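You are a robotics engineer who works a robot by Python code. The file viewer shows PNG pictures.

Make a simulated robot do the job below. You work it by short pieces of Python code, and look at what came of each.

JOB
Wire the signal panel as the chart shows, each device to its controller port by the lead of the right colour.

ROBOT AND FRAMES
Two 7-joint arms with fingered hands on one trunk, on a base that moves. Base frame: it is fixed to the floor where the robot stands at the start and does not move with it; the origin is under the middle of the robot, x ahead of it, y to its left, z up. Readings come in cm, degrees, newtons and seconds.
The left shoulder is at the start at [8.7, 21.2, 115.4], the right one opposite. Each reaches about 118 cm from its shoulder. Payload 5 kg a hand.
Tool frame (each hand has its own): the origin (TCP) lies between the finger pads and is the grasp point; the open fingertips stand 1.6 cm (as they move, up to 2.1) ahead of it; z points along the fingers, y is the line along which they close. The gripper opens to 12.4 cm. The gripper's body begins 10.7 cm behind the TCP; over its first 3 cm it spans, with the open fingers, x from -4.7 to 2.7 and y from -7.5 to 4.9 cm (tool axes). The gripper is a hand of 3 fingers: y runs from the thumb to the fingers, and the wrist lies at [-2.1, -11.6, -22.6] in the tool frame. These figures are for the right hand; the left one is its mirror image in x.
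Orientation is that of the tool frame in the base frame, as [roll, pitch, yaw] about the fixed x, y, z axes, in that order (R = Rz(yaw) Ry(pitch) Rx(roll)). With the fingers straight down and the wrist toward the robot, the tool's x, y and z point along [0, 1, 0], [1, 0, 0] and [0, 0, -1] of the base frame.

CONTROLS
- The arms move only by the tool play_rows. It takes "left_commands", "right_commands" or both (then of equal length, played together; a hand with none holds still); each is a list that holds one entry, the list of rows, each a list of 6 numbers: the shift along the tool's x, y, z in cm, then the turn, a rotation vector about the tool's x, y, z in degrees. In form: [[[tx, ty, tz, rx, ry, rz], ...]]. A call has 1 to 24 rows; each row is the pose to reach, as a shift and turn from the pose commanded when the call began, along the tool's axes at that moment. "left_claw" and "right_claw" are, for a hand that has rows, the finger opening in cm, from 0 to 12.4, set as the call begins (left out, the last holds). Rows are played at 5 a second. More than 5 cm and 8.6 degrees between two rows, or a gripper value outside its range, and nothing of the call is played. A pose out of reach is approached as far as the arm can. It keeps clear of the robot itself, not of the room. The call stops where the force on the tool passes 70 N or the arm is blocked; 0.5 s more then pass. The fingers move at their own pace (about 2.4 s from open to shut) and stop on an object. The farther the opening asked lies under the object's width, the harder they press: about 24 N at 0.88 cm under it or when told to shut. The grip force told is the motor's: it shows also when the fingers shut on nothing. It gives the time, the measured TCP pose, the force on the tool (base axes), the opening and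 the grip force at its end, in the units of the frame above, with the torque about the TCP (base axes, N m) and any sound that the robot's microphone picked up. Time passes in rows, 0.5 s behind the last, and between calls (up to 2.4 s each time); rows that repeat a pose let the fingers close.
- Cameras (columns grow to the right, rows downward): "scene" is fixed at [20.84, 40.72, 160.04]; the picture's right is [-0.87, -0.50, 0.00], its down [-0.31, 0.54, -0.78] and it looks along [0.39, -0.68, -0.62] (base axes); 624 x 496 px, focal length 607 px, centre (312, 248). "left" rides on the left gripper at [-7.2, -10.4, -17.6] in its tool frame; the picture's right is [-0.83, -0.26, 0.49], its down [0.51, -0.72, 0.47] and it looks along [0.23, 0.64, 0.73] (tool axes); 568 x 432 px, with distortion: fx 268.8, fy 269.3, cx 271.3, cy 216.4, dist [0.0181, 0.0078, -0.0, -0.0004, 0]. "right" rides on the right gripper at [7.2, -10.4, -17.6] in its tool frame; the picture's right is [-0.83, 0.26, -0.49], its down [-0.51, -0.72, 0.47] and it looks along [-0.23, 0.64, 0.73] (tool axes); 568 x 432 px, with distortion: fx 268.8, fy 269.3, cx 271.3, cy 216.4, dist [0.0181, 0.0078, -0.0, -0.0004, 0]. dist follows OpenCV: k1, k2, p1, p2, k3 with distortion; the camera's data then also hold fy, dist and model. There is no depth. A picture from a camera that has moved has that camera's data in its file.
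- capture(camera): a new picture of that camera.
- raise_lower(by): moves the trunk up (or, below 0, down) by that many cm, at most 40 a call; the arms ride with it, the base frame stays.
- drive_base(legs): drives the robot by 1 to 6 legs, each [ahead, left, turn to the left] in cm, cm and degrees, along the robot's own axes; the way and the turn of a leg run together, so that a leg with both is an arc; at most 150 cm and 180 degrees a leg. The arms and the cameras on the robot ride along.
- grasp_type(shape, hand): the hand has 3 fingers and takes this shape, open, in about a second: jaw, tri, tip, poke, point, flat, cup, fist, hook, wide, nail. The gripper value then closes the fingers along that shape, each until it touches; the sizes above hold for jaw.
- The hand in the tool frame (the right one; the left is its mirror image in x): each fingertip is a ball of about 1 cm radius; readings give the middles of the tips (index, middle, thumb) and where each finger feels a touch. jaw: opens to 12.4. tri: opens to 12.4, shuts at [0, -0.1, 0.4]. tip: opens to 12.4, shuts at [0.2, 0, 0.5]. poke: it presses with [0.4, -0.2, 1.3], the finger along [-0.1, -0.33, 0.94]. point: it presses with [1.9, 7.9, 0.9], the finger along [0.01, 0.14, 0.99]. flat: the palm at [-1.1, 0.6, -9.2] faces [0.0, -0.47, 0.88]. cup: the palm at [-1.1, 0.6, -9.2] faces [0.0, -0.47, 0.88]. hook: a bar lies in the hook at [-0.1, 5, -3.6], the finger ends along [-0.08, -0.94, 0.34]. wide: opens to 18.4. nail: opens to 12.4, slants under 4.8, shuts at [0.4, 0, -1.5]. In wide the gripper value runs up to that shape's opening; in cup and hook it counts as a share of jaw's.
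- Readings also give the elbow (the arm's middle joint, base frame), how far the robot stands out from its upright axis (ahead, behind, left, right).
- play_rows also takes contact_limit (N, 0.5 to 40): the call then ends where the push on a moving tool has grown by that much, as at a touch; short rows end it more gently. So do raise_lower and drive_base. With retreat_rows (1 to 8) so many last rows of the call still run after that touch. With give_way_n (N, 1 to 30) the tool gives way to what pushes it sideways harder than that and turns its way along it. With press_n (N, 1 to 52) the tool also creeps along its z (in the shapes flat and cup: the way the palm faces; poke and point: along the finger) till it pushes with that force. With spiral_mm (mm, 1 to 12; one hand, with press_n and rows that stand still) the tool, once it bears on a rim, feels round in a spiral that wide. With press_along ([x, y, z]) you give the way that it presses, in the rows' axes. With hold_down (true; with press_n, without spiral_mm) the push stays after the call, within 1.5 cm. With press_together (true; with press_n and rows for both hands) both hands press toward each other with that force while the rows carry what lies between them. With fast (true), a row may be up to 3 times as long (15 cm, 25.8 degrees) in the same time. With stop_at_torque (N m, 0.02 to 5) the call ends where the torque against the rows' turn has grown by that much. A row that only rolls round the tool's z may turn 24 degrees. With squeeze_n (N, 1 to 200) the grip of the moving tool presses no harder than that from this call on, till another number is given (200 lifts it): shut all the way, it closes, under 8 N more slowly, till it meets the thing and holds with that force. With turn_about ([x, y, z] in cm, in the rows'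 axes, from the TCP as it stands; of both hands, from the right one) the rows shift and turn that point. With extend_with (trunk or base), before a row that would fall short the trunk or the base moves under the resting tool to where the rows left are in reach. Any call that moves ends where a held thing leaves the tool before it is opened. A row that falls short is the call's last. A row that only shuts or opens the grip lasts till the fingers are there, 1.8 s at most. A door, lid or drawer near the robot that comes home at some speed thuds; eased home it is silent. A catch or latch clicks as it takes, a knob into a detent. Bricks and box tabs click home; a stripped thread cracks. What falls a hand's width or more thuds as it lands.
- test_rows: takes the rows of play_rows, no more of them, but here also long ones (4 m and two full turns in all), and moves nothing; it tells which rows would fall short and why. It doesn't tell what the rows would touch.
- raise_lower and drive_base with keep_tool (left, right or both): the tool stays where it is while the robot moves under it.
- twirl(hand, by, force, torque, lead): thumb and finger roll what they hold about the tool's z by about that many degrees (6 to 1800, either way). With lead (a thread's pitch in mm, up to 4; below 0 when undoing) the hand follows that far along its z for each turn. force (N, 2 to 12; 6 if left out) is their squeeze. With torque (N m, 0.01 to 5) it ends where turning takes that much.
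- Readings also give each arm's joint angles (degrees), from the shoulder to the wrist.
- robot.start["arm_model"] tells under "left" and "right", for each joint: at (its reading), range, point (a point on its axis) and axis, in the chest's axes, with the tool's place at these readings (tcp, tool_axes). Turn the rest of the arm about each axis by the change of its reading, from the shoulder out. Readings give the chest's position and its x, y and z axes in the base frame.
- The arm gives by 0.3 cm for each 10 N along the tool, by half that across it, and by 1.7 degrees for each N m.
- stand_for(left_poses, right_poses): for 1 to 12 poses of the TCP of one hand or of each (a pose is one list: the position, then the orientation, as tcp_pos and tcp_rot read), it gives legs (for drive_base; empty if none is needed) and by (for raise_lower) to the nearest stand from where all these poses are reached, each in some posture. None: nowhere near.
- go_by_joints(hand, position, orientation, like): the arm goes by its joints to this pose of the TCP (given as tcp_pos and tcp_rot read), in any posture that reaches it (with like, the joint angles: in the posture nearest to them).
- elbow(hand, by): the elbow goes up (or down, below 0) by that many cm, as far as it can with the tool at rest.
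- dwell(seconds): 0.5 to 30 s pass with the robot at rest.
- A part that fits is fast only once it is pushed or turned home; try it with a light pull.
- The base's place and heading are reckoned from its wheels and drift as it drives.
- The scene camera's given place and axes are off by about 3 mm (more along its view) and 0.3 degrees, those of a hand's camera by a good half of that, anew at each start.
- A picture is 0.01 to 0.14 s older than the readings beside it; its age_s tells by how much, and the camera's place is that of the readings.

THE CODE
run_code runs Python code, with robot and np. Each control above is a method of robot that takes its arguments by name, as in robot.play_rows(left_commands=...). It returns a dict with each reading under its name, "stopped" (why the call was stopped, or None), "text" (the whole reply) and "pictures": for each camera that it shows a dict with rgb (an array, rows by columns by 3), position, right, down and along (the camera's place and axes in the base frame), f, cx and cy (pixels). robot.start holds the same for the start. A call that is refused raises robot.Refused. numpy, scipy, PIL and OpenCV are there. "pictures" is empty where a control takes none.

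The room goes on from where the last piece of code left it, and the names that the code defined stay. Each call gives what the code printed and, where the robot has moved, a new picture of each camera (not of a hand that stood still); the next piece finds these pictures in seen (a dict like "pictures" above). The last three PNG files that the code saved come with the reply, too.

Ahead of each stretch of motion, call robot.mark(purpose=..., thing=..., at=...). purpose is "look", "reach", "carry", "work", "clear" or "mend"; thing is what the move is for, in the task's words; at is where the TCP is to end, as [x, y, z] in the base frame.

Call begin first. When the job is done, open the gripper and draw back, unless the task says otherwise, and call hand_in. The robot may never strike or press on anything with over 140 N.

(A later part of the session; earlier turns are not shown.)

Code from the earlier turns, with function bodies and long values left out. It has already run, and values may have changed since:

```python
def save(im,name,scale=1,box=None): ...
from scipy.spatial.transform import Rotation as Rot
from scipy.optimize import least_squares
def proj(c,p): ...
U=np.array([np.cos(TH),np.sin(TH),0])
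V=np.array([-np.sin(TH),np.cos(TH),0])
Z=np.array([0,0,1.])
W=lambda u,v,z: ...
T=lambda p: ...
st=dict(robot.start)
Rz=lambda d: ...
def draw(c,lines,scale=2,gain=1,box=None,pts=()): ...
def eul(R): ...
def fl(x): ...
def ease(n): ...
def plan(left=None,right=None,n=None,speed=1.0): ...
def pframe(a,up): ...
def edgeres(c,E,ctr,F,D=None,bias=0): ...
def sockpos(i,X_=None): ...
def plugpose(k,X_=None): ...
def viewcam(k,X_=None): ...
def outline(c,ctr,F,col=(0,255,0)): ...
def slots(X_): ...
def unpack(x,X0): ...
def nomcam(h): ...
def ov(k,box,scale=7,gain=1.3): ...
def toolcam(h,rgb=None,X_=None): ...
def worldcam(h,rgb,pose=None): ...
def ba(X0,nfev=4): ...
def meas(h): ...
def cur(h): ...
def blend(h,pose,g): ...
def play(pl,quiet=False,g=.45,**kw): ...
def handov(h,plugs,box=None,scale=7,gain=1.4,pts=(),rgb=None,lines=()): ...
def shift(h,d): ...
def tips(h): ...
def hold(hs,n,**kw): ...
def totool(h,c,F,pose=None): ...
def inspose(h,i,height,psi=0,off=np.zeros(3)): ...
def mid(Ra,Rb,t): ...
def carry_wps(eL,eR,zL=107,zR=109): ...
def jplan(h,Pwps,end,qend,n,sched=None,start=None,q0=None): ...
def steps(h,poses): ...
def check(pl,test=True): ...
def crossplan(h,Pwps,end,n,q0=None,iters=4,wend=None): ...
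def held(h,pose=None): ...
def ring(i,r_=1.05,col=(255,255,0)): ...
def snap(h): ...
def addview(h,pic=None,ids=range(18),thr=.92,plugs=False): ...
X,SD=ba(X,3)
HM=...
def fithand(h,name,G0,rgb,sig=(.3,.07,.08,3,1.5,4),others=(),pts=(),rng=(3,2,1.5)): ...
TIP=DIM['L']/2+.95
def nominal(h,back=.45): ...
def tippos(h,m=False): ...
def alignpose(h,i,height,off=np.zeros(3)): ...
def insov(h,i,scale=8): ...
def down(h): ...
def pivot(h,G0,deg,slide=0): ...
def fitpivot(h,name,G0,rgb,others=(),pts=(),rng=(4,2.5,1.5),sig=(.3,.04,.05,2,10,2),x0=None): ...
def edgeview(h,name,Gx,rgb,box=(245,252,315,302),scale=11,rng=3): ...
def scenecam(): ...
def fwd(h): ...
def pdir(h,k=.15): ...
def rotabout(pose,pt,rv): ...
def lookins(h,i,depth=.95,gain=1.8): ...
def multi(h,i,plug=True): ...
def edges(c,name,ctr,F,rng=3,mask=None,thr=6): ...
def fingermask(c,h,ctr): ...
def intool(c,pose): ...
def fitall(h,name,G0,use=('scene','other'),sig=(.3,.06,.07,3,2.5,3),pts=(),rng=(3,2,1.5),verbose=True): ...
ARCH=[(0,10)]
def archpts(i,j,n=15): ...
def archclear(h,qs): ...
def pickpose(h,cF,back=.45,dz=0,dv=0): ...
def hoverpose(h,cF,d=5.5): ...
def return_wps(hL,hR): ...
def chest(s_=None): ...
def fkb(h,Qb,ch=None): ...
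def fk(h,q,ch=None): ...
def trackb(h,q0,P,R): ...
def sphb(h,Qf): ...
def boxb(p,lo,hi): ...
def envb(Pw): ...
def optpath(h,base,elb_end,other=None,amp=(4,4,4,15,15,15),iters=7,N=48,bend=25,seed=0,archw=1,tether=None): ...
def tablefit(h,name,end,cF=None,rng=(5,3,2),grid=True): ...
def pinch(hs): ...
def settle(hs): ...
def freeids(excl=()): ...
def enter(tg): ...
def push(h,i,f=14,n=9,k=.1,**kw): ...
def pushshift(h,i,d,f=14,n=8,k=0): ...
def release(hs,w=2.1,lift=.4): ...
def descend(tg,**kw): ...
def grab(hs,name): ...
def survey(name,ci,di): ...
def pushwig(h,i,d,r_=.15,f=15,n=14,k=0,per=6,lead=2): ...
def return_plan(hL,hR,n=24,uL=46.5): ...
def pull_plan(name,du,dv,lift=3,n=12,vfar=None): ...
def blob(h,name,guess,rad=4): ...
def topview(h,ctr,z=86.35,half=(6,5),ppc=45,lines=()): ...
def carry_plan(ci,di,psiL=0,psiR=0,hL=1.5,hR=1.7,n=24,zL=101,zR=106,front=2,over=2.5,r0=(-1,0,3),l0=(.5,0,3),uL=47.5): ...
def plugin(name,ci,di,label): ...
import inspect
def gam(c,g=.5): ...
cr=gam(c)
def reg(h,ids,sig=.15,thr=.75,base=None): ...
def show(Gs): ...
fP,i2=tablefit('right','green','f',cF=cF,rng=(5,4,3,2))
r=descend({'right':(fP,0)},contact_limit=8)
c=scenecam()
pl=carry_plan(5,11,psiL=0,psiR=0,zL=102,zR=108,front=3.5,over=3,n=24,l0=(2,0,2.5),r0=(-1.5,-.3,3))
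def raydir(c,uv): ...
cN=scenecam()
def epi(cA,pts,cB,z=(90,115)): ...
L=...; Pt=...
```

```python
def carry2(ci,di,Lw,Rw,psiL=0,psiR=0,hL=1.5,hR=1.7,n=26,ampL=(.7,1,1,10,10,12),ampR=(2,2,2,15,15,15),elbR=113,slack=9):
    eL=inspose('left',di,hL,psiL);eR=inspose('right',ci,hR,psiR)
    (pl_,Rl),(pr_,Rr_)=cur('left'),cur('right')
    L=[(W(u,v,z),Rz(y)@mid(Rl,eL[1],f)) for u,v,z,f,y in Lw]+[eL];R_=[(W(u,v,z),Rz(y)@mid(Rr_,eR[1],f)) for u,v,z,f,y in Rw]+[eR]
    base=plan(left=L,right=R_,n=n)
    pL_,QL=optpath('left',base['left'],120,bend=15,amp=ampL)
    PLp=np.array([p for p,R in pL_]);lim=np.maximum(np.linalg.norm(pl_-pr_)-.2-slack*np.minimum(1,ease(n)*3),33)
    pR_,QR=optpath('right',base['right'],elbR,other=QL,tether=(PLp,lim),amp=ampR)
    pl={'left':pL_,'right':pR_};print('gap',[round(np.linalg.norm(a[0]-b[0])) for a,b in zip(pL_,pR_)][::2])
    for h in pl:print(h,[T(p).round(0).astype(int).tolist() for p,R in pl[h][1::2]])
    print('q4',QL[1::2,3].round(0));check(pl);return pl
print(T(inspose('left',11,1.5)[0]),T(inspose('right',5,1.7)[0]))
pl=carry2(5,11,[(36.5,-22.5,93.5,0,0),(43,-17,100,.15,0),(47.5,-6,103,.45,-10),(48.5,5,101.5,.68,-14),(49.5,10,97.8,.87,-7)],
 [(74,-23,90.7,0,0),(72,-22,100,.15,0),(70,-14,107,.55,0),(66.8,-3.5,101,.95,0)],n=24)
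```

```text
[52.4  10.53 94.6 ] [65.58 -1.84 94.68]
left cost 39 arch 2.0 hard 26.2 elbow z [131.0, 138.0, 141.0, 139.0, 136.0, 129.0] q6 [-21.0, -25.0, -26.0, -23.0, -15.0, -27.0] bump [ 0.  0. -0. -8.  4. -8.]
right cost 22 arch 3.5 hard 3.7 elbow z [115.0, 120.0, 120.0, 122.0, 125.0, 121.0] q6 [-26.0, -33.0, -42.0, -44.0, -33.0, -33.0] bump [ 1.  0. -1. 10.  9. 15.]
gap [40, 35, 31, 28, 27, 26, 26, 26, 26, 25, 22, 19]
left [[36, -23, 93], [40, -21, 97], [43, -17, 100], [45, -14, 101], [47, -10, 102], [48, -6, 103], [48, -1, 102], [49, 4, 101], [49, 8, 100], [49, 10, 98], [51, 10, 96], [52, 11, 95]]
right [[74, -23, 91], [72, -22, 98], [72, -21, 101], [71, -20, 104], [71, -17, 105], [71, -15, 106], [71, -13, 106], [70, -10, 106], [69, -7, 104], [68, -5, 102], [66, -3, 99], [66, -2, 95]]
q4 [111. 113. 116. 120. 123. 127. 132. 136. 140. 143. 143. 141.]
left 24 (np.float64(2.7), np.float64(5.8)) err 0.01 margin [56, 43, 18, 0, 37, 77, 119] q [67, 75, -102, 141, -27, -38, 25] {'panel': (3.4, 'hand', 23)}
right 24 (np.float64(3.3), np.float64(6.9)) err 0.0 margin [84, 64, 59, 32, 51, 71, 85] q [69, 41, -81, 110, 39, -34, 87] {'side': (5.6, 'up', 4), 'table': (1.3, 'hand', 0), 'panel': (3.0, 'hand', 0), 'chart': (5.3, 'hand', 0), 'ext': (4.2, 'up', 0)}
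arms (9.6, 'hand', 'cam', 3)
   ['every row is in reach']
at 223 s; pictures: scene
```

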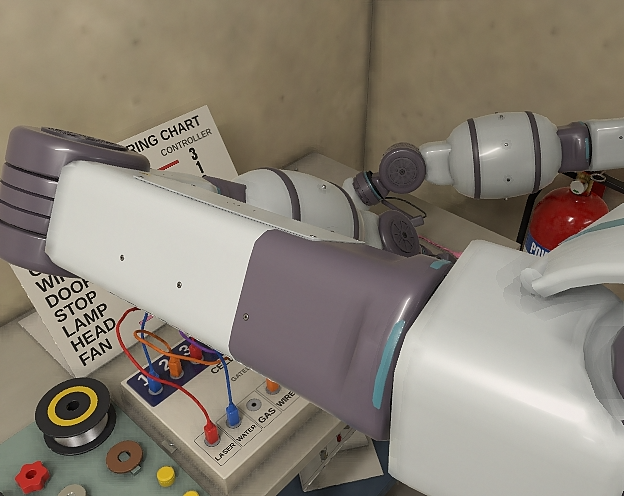

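```python
pl=carry2(5,11,[(36,-22.7,93.5,0.03,0),(39.5,-20,100,.3,0),(44.5,-12,104.5,.52,-8),(48.4,2,103,.62,-16),(49.8,10,98,.83,-9)],
 [(74,-23,90.7,0.02,0),(73,-22.5,100,.3,0),(71.5,-16,108,.65,0),(66.8,-3.5,102,.95,0)],n=24,slack=7)
```

```text
left cost 38 arch 2.2 hard 26.2 elbow z [132.0, 141.0, 140.0, 137.0, 136.0, 129.0] q6 [-20.0, -17.0, -22.0, -26.0, -21.0, -26.0] bump [ -0.   0.  -0. -10.  10. -15.]
right cost 21 arch 3.5 hard 3.7 elbow z [115.0, 118.0, 120.0, 124.0, 127.0, 121.0] q6 [-26.0, -33.0, -43.0, -45.0, -35.0, -35.0] bump [ 0.  1. -0.  7. 10. 12.]
gap [40, 37, 35, 33, 31, 29, 28, 28, 27, 25, 22, 19]
left [[36, -23, 94], [38, -22, 97], [39, -20, 99], [41, -18, 102], [44, -13, 104], [46, -8, 104], [47, -3, 104], [49, 3, 103], [49, 8, 100], [50, 10, 98], [51, 10, 96], [52, 11, 95]]
right [[74, -23, 91], [73, -23, 95], [73, -22, 98], [73, -22, 101], [73, -20, 103], [72, -18, 106], [72, -16, 107], [71, -13, 107], [69, -9, 106], [68, -5, 103], [66, -2, 99], [66, -2, 95]]
q4 [112. 116. 120. 122. 126. 129. 131. 134. 139. 142. 142. 141.]
left 24 (np.float64(2.9), np.float64(7.1)) err 0.0 margin [56, 43, 22, 1, 39, 77, 109] q [66, 75, -100, 141, -27, -38, 25] {'panel': (3.4, 'hand', 23)}
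right 24 (np.float64(3.2), np.float64(7.5)) err 0.0 margin [82, 64, 59, 32, 52, 70, 84] q [70, 41, -82, 110, 38, -33, 88] {'table': (1.3, 'hand', 0), 'panel': (3.0, 'hand', 0), 'chart': (5.3, 'hand', 0), 'ext': (4.2, 'fore', 0)}
arms (11.6, 'hand', 'cam', 2)
   ['every row is in reach']
at 223 s; pictures: scene
```

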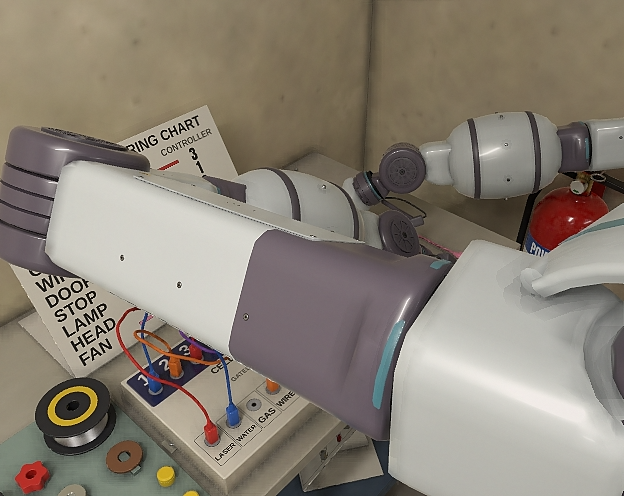

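```python
robot.mark(purpose='carry',thing='green lead to GAS and port 6',at=fl(pl['left'][-1][0]))
play(pl,g=.8);survey('green',5,11)
```

```text
stop: None t 229.0
  l tcp [52.49 10.43 94.56] d [ 0.09 -0.11 -0.04] [ 0.   0.2 -0.6] F [ 0.1 -0.1  0.3] w 1.3 gf 6.4 q [62, 75, -96, 141, -26, -37, 23] elb [ 28.  64. 125.]
  r tcp [65.63 -1.78 94.37] d [ 0.05  0.06 -0.31] [-0.2  0.1  0.2] F [ 0.1  0.4 -0.1] w 1.13 gf 6.4 q [67, 41, -80, 110, 40, -34, 85] elb [ 28. -55. 114.]
   ['left_touch: [[-0.28, 0.54, 0.52], -, [-0.21, -0.73, 0.42]]', 'right_touch: [[0.29, 0.71, 0.54], -, [0.05, -0.74, 0.39]]']
left sockets [11, 13] hand err [ 0.05  0.07 -0.12] [-0.   -0.    0.04] res 0.8
left fit [0.05 0.03 0.02 0.41 0.79 0.35] sd [1.8 1.5 1. ] hand err [0.04 0.02 0.01] n [41, 14] rms 0.51
right sockets [7] hand err [-0.02  0.03 -0.01] [ 0.01  0.   -0.  ] res 0.2
right fit [-0.09  0.09  0.04  1.45  1.25  0.17] sd [2.6 0.7 0.8] hand err [-0.    0.08 -0.05] n [37, 24, 5] rms 0.76
left tip [ 0.15 -0.06  1.31] axis [ 0.01 -0.01 -1.  ] est-meas [ 0.05  0.1  -0.11]
right tip [-0.04  0.24  1.42] axis [-0.01  0.01 -1.  ] est-meas [-0.03  0.1   0.  ]
at 229 s; pictures: scene, right, left, a.png
```

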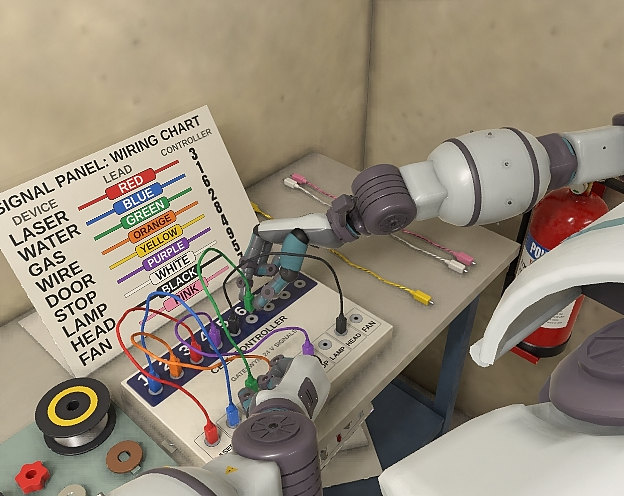

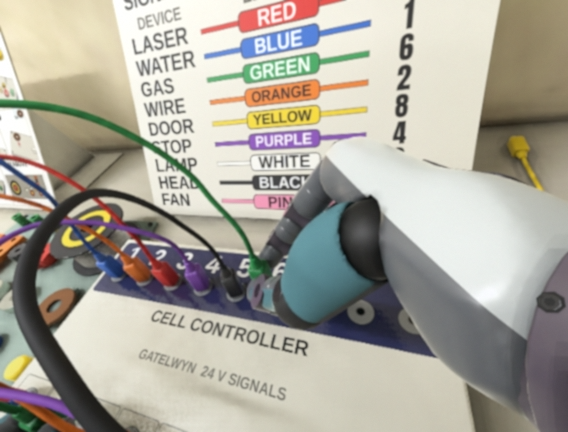

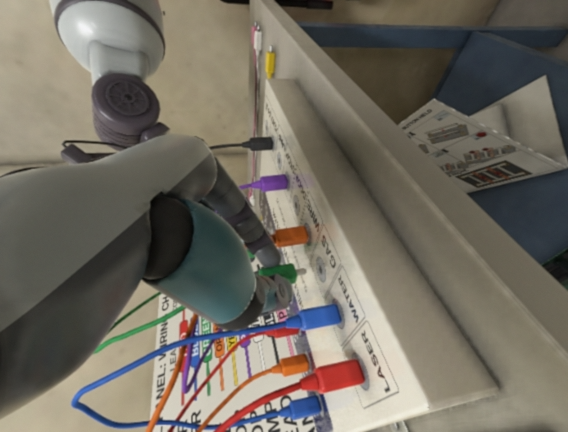

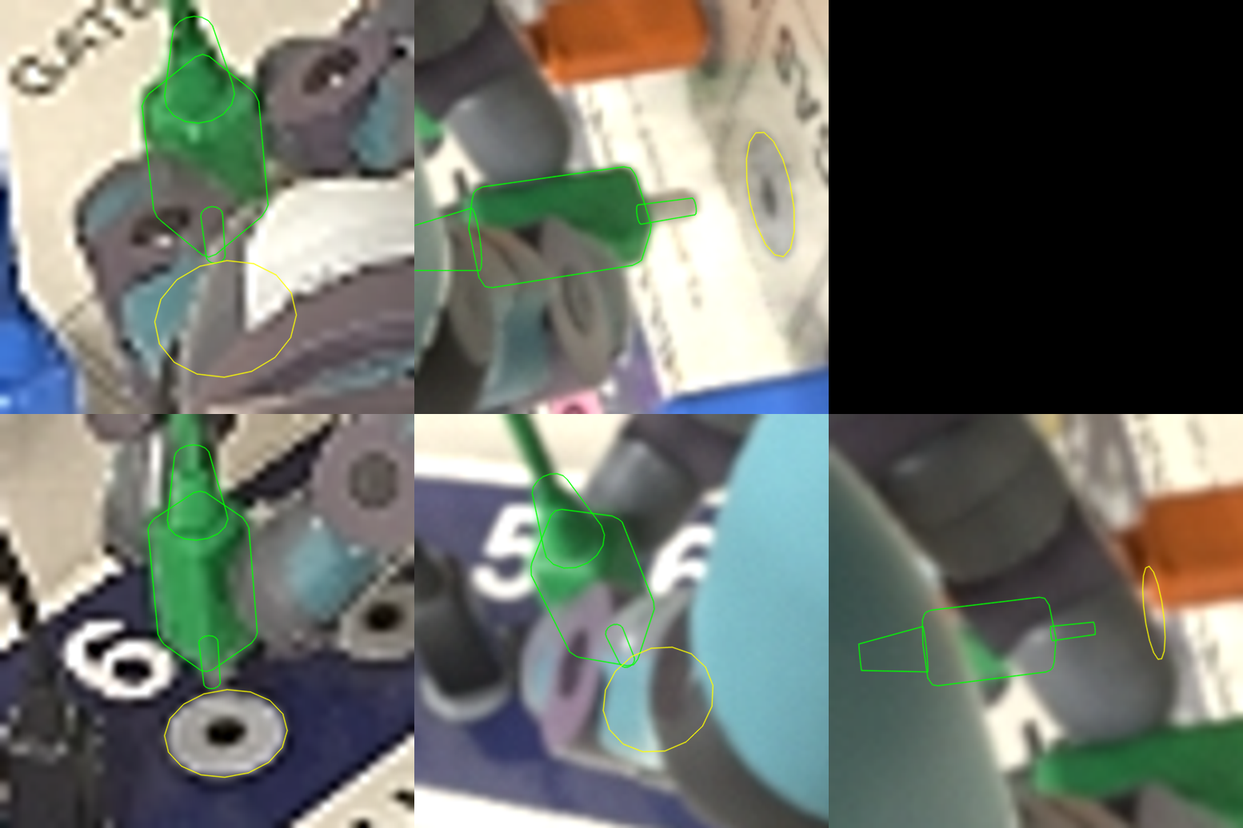

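```python
def plugin(name,ci,di,label,dL=(.27,.13),dR=.1):
    robot.mark(purpose='work',thing=label,at=fl(alignpose('left',di,-.95)[0]))
    enter({'left':di,'right':ci})
    okL=pushwig('left',di,fwd('left')*dL[0]-cur('left')[1][:,1]*dL[1],r_=.14,n=11,k=.07,lead=3)
    okR=False
    if okL:
        robot.mark(purpose='work',thing=label,at=fl(alignpose('right',ci,-.95)[0]))
        okR=pushwig('right',ci,fwd('right')*dR,r_=.14,n=11,k=.07,lead=3,f=14)
    save(np.vstack([lookins('left',di),lookins('right',ci)]),'a.png',.85)
    return okL,okR
print(plugin('green',5,11,'green plugs into GAS and port 6'))
```

```text
stop: None t 230.2
  l tcp [52.31 10.42 92.99] d [-0.12 -0.15 -0.05] [-0.  -0.2  0.4] F [-0.3 -0.3  0.4] w 1.25 gf 6.2 q [61, 74, -96, 140, -27, -37, 24] elb [ 28.  63. 124.]
  r tcp [65.72 -1.96 92.93] d [ 0.1  -0.07  0.08] [ 0.2  0.  -0.3] F [ 0.3 -0.3  0.4] w 1.18 gf 5.6 q [66, 41, -80, 109, 37, -34, 86] elb [ 28. -54. 113.]
   ['left_touch: [[-0.32, 0.62, 0.33], -, [-0.13, -0.8, 0.46]]', 'right_touch: [[0.36, 0.7, 0.54], -, [0.08, -0.69, 0.38]]']
left push: tip [ 0.16 -0.19 -1.22] F [-3.8  0.8 12.8] gf 13.4 [] [[-0.26, 1.13, 0.46], [0.11, -1.13, 0.14]]
(False, False)
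at 233 s; pictures: scene, right, left, a.png
```

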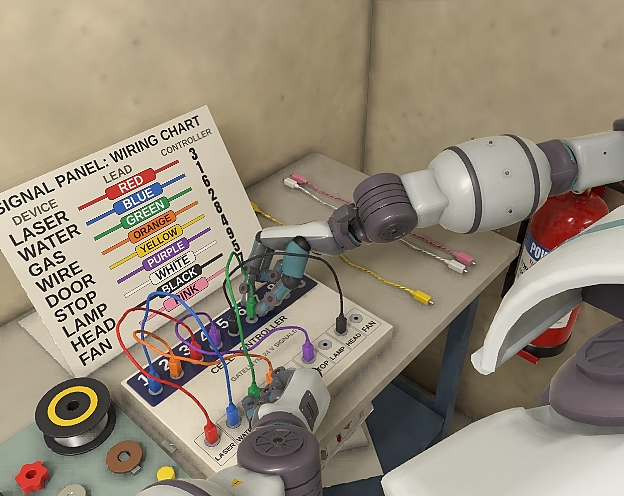

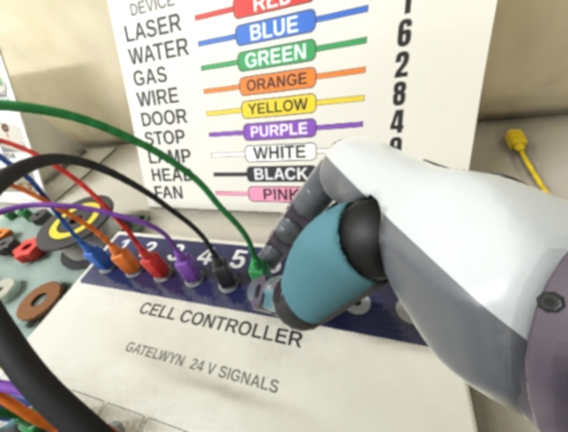

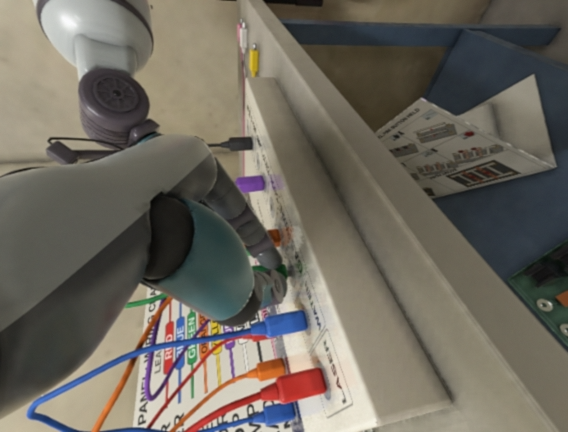

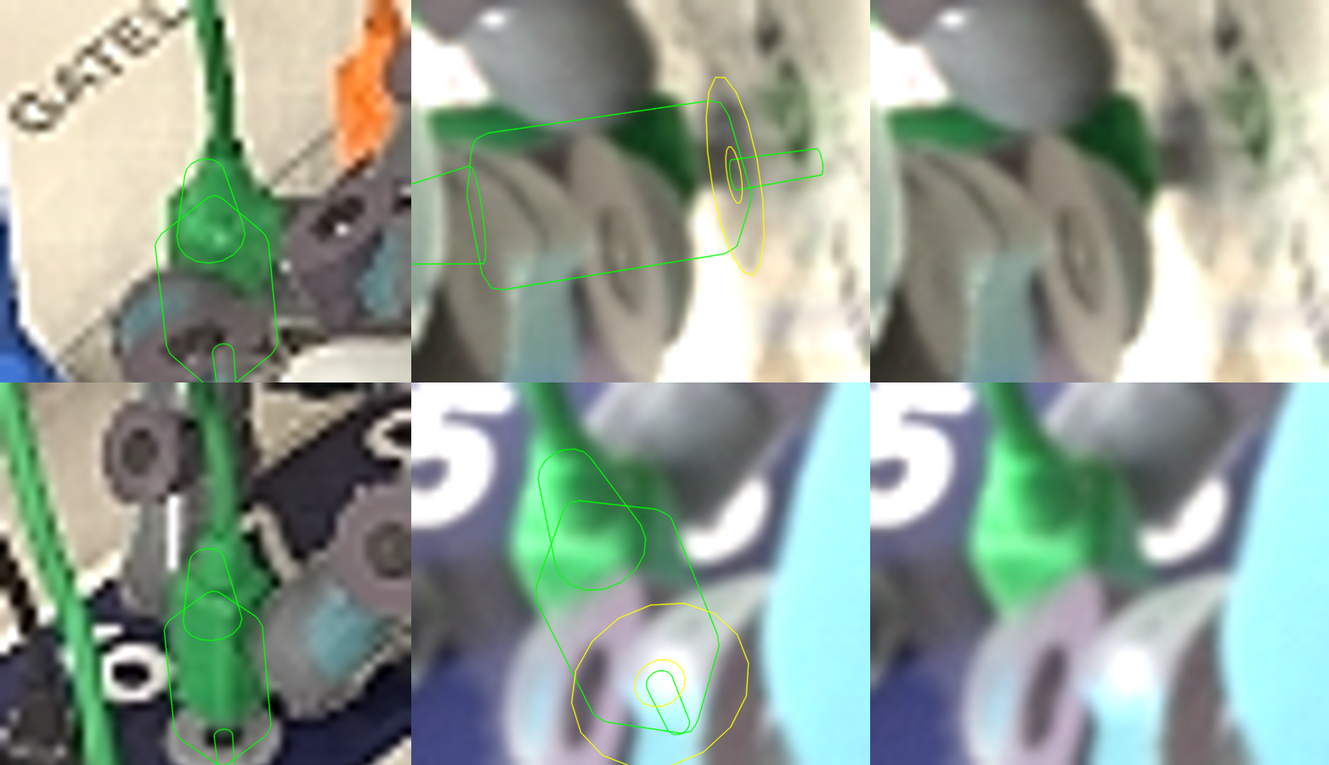

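```python
def leanfit(h,name,i,x0=(0,0,.4,0)):
    F0=pframe(-Z,-fwd(h));ctr0=sockpos(i)+Z*1.8
    cs=scenecam();cl=worldcam(h,snap(h)['rgb']);cams=[(cs,fingermask(cs,h,ctr0)),(cl,HM[h])]
    def P(x,k=0):
        M=Rot.from_rotvec(np.radians(V*x[0]-U*x[1])).as_matrix();F=M@Rz(x[3])@F0
        return sockpos(i)-F[:,0]*(TIP-.95+x[2])+(x[4:7] if k else 0),F
    x=np.r_[x0,0,0,0].astype(float);S_=np.array([10,10,.5,8,.08,.08,.08])
    for r_ in(4,3,2,1.5):
        Es=[edges(c,name,*P(x,k),rng=r_,mask=m,thr=4) for k,(c,m) in enumerate(cams)]
        def res(x):
            r=[edgeres(c,E,*P(x,k))/.7 for k,((c,m),E) in enumerate(zip(cams,Es)) if len(E)]
            return np.concatenate([np.sign(a)*np.sqrt(2*np.log1p(a*a/2)) for a in r]+[x/S_])
        f=least_squares(res,x,x_scale=S_);x=f.x
    sd=np.sqrt(np.diag(np.linalg.inv(f.jac.T@f.jac)))
    print('lean +u,+v, proud, yaw',x[:4].round(2),'sd',sd[:4].round(2),'n',[len(E) for E in Es],'rms',np.sqrt(np.mean(f.fun**2)).round(2))
    p,R=cur(h);print('tips rel. socket',[T(p+R@np.array(t)-sockpos(i)).round(2) for t in st[h+'_fingertips'][::2]],'plug ctr',T(P(x)[0]-sockpos(i)).round(2),st.get(h+'_touch'))
    ims=[]
    for k,(c,m) in enumerate(cams):
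        uv=proj(c,ctr0);w=22 if k==0 else 36;b=(uv[0]-w,uv[1]-w,uv[0]+w,uv[1]+w)
        ims.append(np.vstack([draw(c,outline(c,*P(x,k)),250/w,1.3,b)[:495,:495],draw(c,[],250/w,1.3,b)[:495,:495]]))
    save(np.hstack(ims),'a.png');return x
x=leanfit('left','green',11,(0,-5,.4,0));print(st['text'])
```

```text
lean +u,+v, proud, yaw [-0.29 -5.08  0.54  1.19] sd [1.7  1.61 0.1  6.05] n [12, 17] rms 0.57
tips rel. socket [array([-0.45, -1.31,  1.49]), array([-0.49,  0.97,  1.87])] plug ctr [-0.01 -0.17  1.92] [[-0.38, 0.69, 0.4], None, [0.0, -0.68, 0.31]]
time_s: 0.0
left_tcp_pos: [83.21, -3.62, 118.32]
left_tcp_rot: [-180.0, 0.0, 90.0]
left_wrist_force: [0.3, -0.6, -0.1]
left_torque: [0.0, 0.0, -0.02]
left_gripper_width: 12.36
left_finger_force: 0.2
left_shape: jaw
left_fingertips: [[-0.87, 7.07, 0.39], [1.63, 7.15, 0.53], [0.01, -7.27, 0.18]]
left_joint angles: [111.5, 7.4, -38.9, 87.5, 33.0, -115.2, 42.9]
left_elbow: [56.08, 25.04, 108.84]
right_tcp_pos: [39.81, -61.48, 116.43]
right_tcp_rot: [180.0, 0.1, 90.0]
right_wrist_force: [0.0, 0.1, 0.3]
right_torque: [-0.03, -0.01, -0.01]
right_gripper_width: 12.36
right_finger_force: 0.1
right_shape: jaw
right_fingertips: [[0.85, 7.08, 0.4], [-1.64, 7.19, 0.44], [-0.05, -7.18, 0.12]]
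right_joint angles: [11.3, 68.5, 77.3, 119.9, 88.6, -110.2, 9.5]
right_elbow: [4.18, -67.14, 101.63]
trunk travel left (down, up): [-34.7, 21.6]
robot x, y, heading: [-0.16, -0.17, -0.2]
stands out: [92.7, 28.5, 33.7, 75.3]
chest position: [6.83, 0.05, 116.4]
chest axes: [[0.8415, 0.0, -0.5403], [0.0, 1.0, 0.0], [0.5403, 0.0, 0.8415]]
at 233 s; pictures: a.png
```

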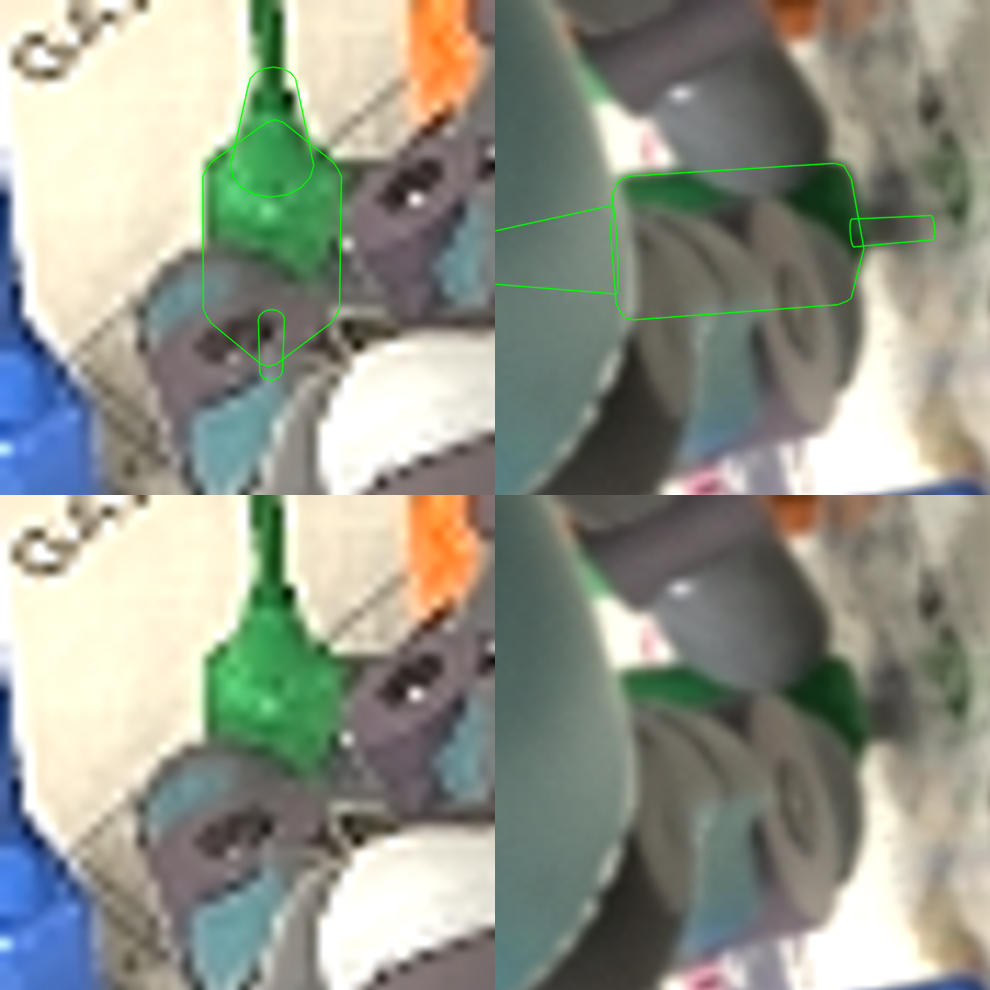

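```python
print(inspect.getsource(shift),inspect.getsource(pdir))
def pushrot(h,i,d,rv,r_=.12,f=15,n=10,k=0,per=6,lead=3):
    a,b=fwd(h),np.cross(Z,fwd(h));ps=[];p,R=cur(h);o=sockpos(i)
    for j in range(n):
        g=min(1,(j+1)/max(lead,1));w=0 if j<lead-1 or j>=n-2 else r_;ph=2*np.pi*(j-lead+1)/per
        M=Rot.from_rotvec(np.radians(rv)*g).as_matrix();q=o+M@(p-o);q[2]=p[2]
        ps.append((q+d*g+w*(np.cos(ph)*-a+np.sin(ph)*b),M@R))
    r=play({h:ps},press_n=f,press_along=pdir(h,k),quiet=True)
    print(h,'push: tip',T(tippos(h)-sockpos(i)),'F',T(st[h+'_wrist_force']).round(1),'gf',st[h+'_finger_force'],[l for l in r['text'].split('\n') if 'heard' in l or 'stopp' in l or l.startswith(h+'_mean')],st[h+'_fingertips'][::2])
    return 'snap' in r['text']
robot.mark(purpose='work',thing='green plug into GAS',at=fl(alignpose('left',11,-.95)[0]))
okL=pushrot('left',11,V*.15,-U*5,k=.05,n=9,f=14);okR=False
if okL:
    robot.mark(purpose='work',thing='green plug into port 6',at=fl(alignpose('right',5,-.95)[0]))
    okR=pushwig('right',5,fwd('right')*.15,r_=.14,n=11,k=.07,lead=3,f=14)
print(okL,okR)
if okL: save(np.vstack([lookins('left',11),lookins('right',5)]),'a.png',.85)
else: leanfit('left','green',11,(0,0,.3,0))
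```

```text
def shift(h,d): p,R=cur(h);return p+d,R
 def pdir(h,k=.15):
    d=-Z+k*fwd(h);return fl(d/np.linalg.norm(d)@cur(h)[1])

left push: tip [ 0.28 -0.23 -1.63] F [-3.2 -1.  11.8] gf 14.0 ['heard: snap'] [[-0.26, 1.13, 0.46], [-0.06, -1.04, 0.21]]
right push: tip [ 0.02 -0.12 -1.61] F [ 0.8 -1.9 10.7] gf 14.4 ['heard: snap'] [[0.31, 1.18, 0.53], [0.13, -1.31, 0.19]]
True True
at 237 s; pictures: scene, right, left, a.png
```

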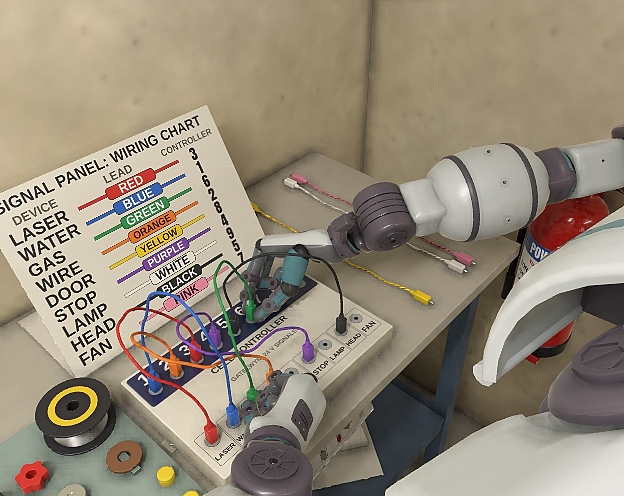

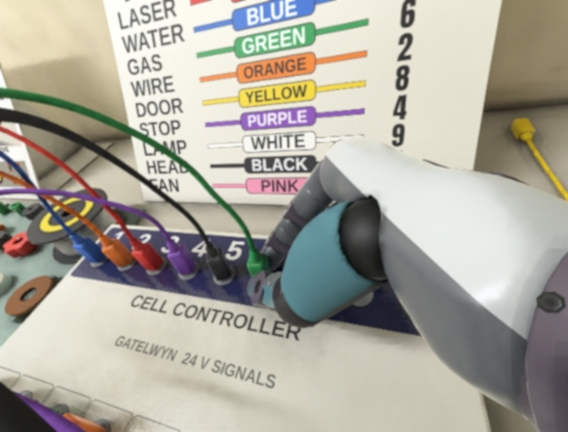

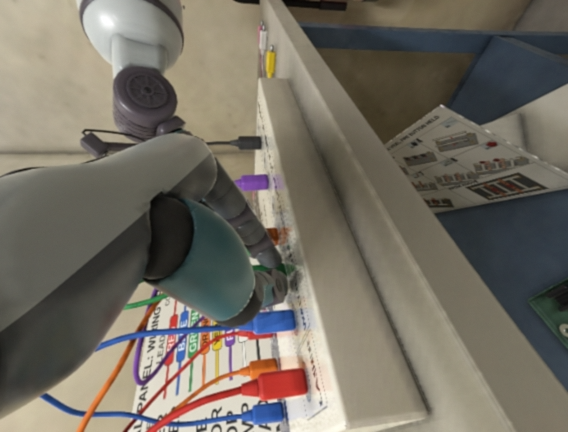

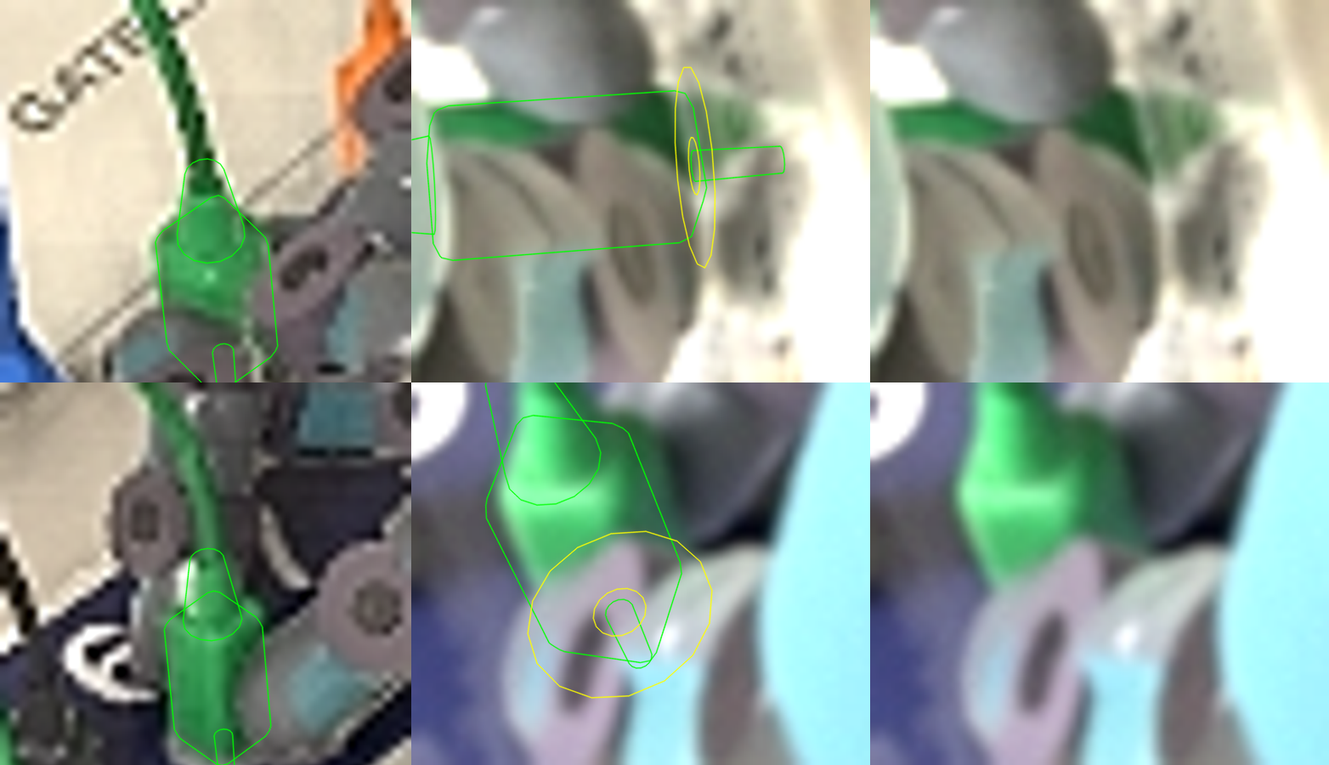

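```python
ARCH.append((5,11))
robot.mark(purpose='clear',thing='green lead',at=fl(cur('left')[0]+Z*.8))
release(['left','right'],w=1.85,lift=.9)
def return2(hL,hR,Lw,Rw=None,n=24,ampL=(1,1.5,2,12,12,15)):
    (pL_,RL_),(pR_,RR_)=cur('left'),cur('right');b=T(pR_);eb=T(hR[0]);rv=lambda t:b[1]-6+(eb[1]-b[1]+6)*t
    wl=[(W(u,v,z),Rz(y)@mid(RL_,hL[1],f)) for u,v,z,f,y in Lw]+[hL]
    wr=[(pR_-RR_[:,2]*7,RR_),(W(71,rv(.35),101),mid(RR_,hR[1],.3)),(W(71+(eb[0]-71)*.5,rv(.85),100),mid(RR_,hR[1],.8)),hR] if Rw is None else [(W(u,v,z),Rz(y)@mid(RR_,hR[1],f)) for u,v,z,f,y in Rw]+[hR]
    base=plan(left=wl,right=wr,n=n)
    pL_,QL=optpath('left',base['left'],130,bend=15,amp=ampL);pR_,QR=optpath('right',base['right'],119,other=QL)
    pl={'left':pL_,'right':pR_}
    for h in pl:print(h,[T(p).round(0).astype(int).tolist() for p,R in pl[h][::2]])
    print('q4',QL[::2,3].round(0));check(pl);return pl
print(T(cur('left')[0]),T(cur('right')[0]))
hl=hoverpose('left',plugpose(('pink','n')));hr=hoverpose('right',plugpose(('pink','f')))
pl=return2(hl,hr,[(49.8,10.5,94.3,.12,-5),(47.8,4,99,.33,-14),(45.5,-12,101,.52,-8),(47.5,-32,99,.82,0)],n=26)
```

```text
released [(1.94, array([-0.7,  0.1,  0.8]), array([-0.17,  0.19,  0.32])), (1.88, array([-0.5, -0.3,  0.9]), array([-0.  ,  0.05,  0.33]))] ['left_touch: [[-0.32, 0.85, 0.41], -, -]']
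[52.51 10.81 91.82] [65.61 -1.96 91.69]
left cost 41 arch 0.1 hard 9.6 elbow z [124.0, 131.0, 138.0, 138.0, 138.0, 136.0, 127.0] q6 [-31.0, -18.0, -20.0, -28.0, -34.0, -35.0, -46.0] bump [  0.   0.   1.  -5.   5. -23.]
right cost 30 arch 0.7 hard 2.6 elbow z [113.0, 123.0, 130.0, 130.0, 128.0, 125.0, 119.0] q6 [-33.0, -33.0, -34.0, -36.0, -36.0, -37.0, -42.0] bump [  1.   1.  -0. -10.   7.   4.]
left [[52, 11, 92], [50, 11, 94], [49, 9, 97], [48, 5, 99], [47, 0, 101], [46, -6, 101], [46, -11, 102], [46, -17, 101], [46, -22, 101], [47, -28, 100], [48, -33, 99], [50, -38, 96], [53, -41, 93]]
right [[66, -3, 93], [66, -7, 97], [66, -11, 99], [68, -15, 101], [71, -18, 101], [73, -21, 101], [75, -24, 101], [76, -28, 100], [78, -31, 100], [79, -34, 100], [81, -37, 99], [84, -39, 96], [87, -41, 92]]
q4 [138. 140. 140. 137. 133. 129. 123. 116. 109. 101.  92.  80.  66.]
left 26 (np.float64(2.8), np.float64(6.9)) err 0.0 margin [56, 22, 19, 3, 20, 67, 117] q [93, -1, -110, 62, 144, -48, -34] {'table': (4.6, 'hand', 25), 'panel': (1.0, 'hand', 0)}
right 26 (np.float64(3.1), np.float64(6.5)) err 0.0 margin [75, 64, 51, 32, 43, 72, 48] q [74, 42, -70, 61, 121, -43, -124] {'side': (5.6, 'fore', 19), 'table': (4.1, 'hand', 25), 'panel': (1.4, 'hand', 0), 'ext': (3.4, 'up', 0)}
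arms (7.9, 'hand', 'fore', 25)
   ['every row is in reach']
at 239 s; pictures: scene, right, left
```

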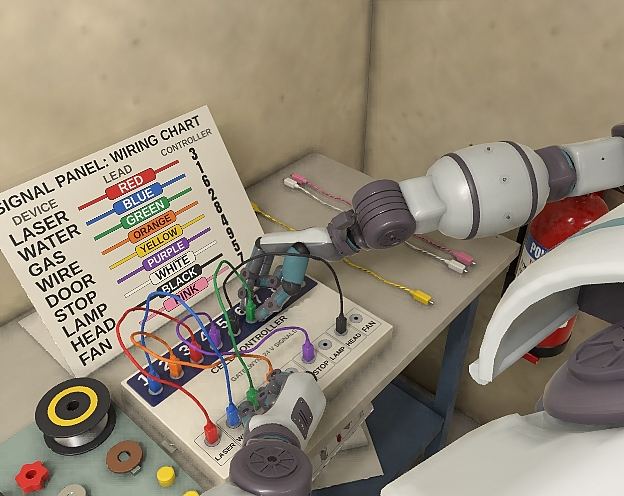

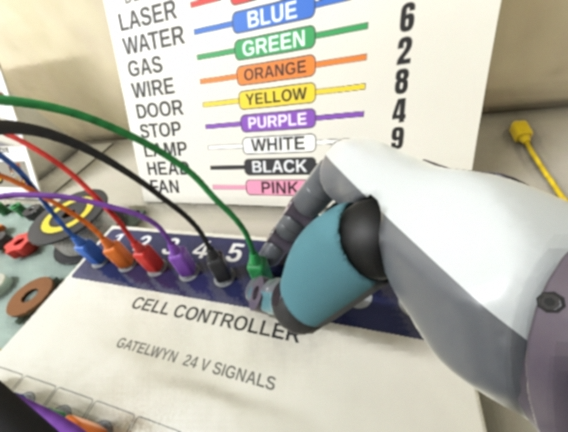

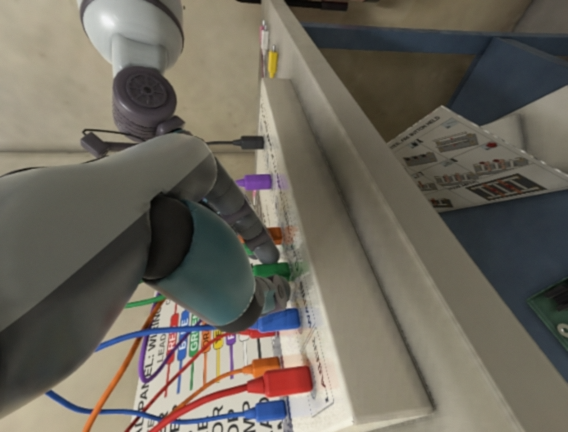

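```python
pl=return2(hl,hr,[(49.8,10.5,94.0,.12,-4),(47.8,4,99,.33,-14),(45.5,-12,101,.52,-8),(47.5,-32,99,.82,0)],n=24)
assert max(steps(h,pl[h])[1] for h in pl)<8.4
robot.mark(purpose='reach',thing='pink lead',at=fl(hl[0]))
play(pl,g=.8,left_claw=1.7,right_claw=1.7)
nP,i1=tablefit('left','pink','n',cF=blob('left','pink',plugpose(('pink','n')),rad=2),rng=(5,4,3,2))
fP,i2=tablefit('right','pink','f',cF=blob('right','pink',plugpose(('pink','f')),rad=2),rng=(5,4,3,2))
wn,i3=tablefit('left','white','n',rng=(5,4,3,2));wf,i4=tablefit('right','white','f',rng=(5,4,3,2))
save(np.vstack([np.hstack([i1,i2]),np.hstack([i3,i4])]),'a.png')
```

```text
left cost 42 arch 0.2 hard 9.6 elbow z [124.0, 132.0, 138.0, 137.0, 138.0, 133.0] q6 [-31.0, -18.0, -20.0, -28.0, -31.0, -37.0] bump [  0.   0.   0.  -7.   9. -18.]
right cost 29 arch 0.8 hard 2.7 elbow z [113.0, 124.0, 130.0, 130.0, 127.0, 122.0] q6 [-33.0, -32.0, -35.0, -36.0, -36.0, -38.0] bump [  1.   1.  -0. -10.   7.   4.]
left [[52, 11, 92], [50, 10, 94], [49, 8, 97], [48, 4, 99], [47, -2, 100], [46, -8, 101], [46, -14, 101], [46, -20, 100], [47, -26, 100], [48, -32, 99], [50, -37, 96], [53, -41, 93]]
right [[66, -3, 93], [66, -7, 97], [66, -11, 99], [69, -16, 101], [71, -19, 101], [74, -23, 101], [76, -26, 100], [77, -29, 100], [79, -33, 100], [81, -36, 100], [84, -39, 97], [87, -41, 93]]
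q4 [138. 140. 140. 135. 131. 126. 119. 111. 103.  94.  82.  67.]
left 24 (np.float64(3.1), np.float64(7.6)) err 0.0 margin [56, 22, 17, 3, 19, 67, 117] q [93, -1, -110, 62, 145, -48, -35] {'table': (4.6, 'hand', 23), 'panel': (1.0, 'hand', 0)}
right 24 (np.float64(3.3), np.float64(7.1)) err 0.0 margin [75, 65, 51, 32, 43, 72, 48] q [74, 42, -70, 61, 121, -43, -124] {'side': (5.5, 'up', 18), 'table': (4.1, 'hand', 23), 'panel': (1.5, 'hand', 0), 'ext': (3.5, 'fore', 0)}
arms (7.9, 'hand', 'fore', 23)
   ['every row is in reach']
stop: None t 245.3
  l tcp [ 53.67 -41.5   92.19] d [0.4  0.14 0.11] [ 0.1 -0.4  0.1] F [ 0.3  0.3 -0.2] w 1.75 gf 0.0 q [89, 0, -103, 62, 134, -51, -30] elb [ 54.   9. 124.]
  r tcp [ 87.95 -41.65  91.69] d [0.07 0.05 0.12] [-0.3 -0.2  0.1] F [-1.  -0.1  0.9] w 1.8 gf 0.1 q [73, 41, -68, 61, 119, -43, -123] elb [ 30. -56. 118.]
left pink moved [ 0.03 -0.04 -0.3 ] n 55 rms 0.28 at [ 49.36 -41.03  86.75]
right pink moved [ 0.2  -0.07 -0.18] n 50 rms 0.61 at [ 92.37 -40.83  86.75]
left white moved [-0.04 -0.34 -0.06] n 78 rms 0.48 at [ 49.32 -38.01  86.75]
right white moved [-0.02 -0.38 -2.2 ] n 42 rms 0.76 at [ 92.44 -38.32  86.75]
at 245 s; pictures: scene, right, left, a.png
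```

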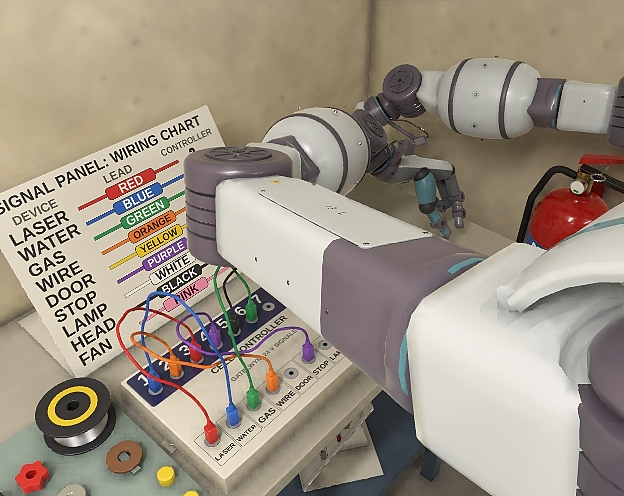

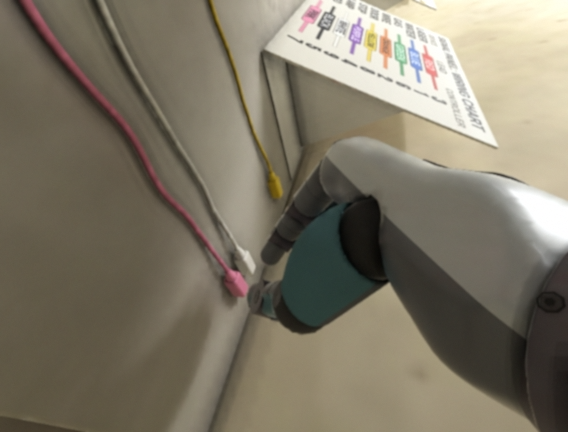

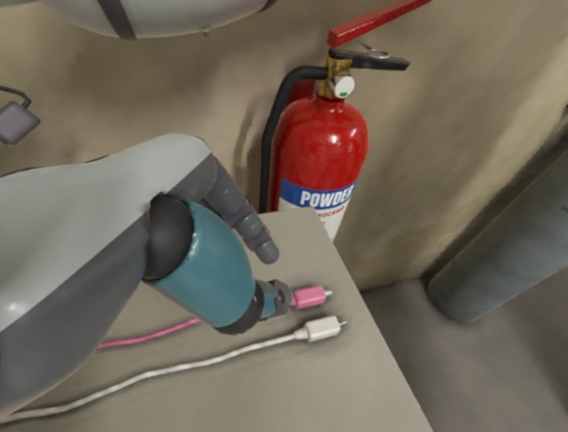

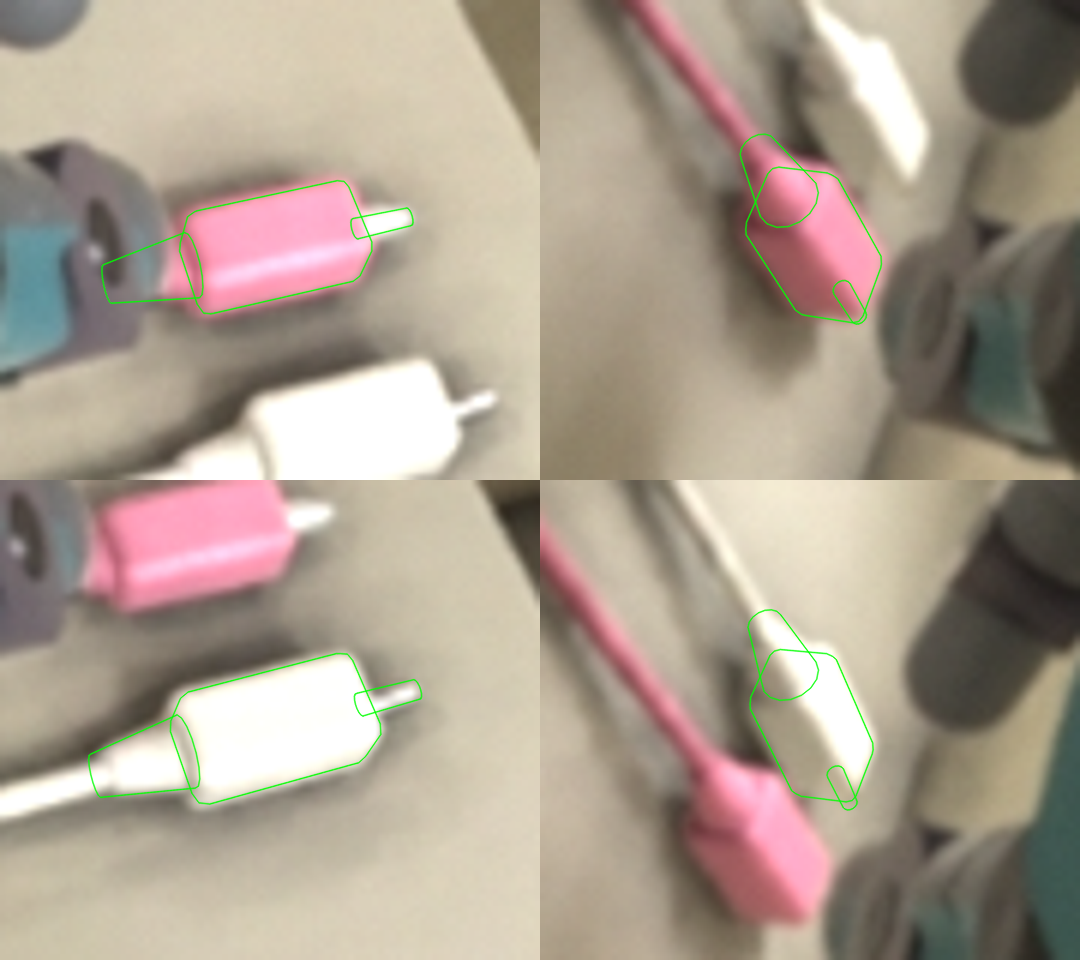

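```python
X['plug'][('pink','f')]=[T(fP[0])[0],T(fP[0])[1],X['plug'][('pink','f')][2]]
robot.mark(purpose='reach',thing='pink lead, near plug',at=fl(pickpose('left',nP)[0]))
r=descend({'left':(nP,-.42)},contact_limit=8)
if not r['stopped']: grab(['left'],'pink')
save(topview('right',W(86,-40,86.35),half=(9,5),ppc=40),'b.png')
pl,cF=pull_plan('pink',5.5,0,lift=2.5,n=5)
```

```text
stop: None t 248.4
  l tcp [ 49.86 -41.68  87.7 ] d [-0.23 -0.13  0.08] [-0.2  0.1  0.2] F [0.3 0.3 1.3] w 1.78 gf 0.0 q [86, 0, -105, 64, 133, -47, -30] elb [ 53.   9. 121.]
   ['left_touch: [-, -, [0.79, -2.14, 1.52]]']
stop: None t 249.5
  l tcp [ 49.92 -41.69  87.71] d [-0.11 -0.1   0.07] [-0.1  0.2  0.1] F [-0.7  0.8  2.3] w 1.68 gf 0.0 q [86, 0, -105, 64, 133, -47, -30] elb [ 53.   9. 121.]
   ['left_mean force: [0.1, 0.55, 2.96]', 'left_touch: [-, -, [0.69, -2.1, 1.5]]', 'right_mean force: [0.0, 0.23, 0.1]']
stop: None t 251.4
  l tcp [ 50.06 -41.71  87.66] d [ 0.14 -0.02 -0.05] [-0.  -0.1 -0. ] F [0.2 1.2 2.8] w 0.84 gf 14.1 q [86, 0, -105, 64, 133, -47, -30] elb [ 53.   9. 121.]
   ['left_mean force: [-0.04, 1.12, 3.4]', 'left_touch: [[-0.27, 0.56, 0.56], -, [-0.01, -1.01, 0.6]]', 'right_mean force: [-0.13, -0.04, -0.15]']
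[[[-0.26, 1.3, 0.56], [-0.12, -1.69, 0.31]]]
left fit [ 0.01 -0.06 -0.01  0.14 -0.14 -0.6 ] n [40] rms 0.62
left 5 (np.float64(1.9), np.float64(0.7)) err 0.0 margin [80, 23, 39, 64, 31, 68, 143] q [90, 2, -108, 76, 131, -39, -21] {'table': (0.9, 'hand', 0)}
right 5 (np.float64(1.7), np.float64(0.1)) err 0.0 margin [98, 65, 77, 61, 46, 72, 49] q [70, 49, -70, 75, 117, -38, -117] {'table': (4.2, 'hand', 0), 'ext': (4.8, 'fore', 4)}
arms (10.1, 'hand', 'fore', 2)
   ['every row is in reach']
at 251 s; pictures: scene, left, a.png, b.png
```

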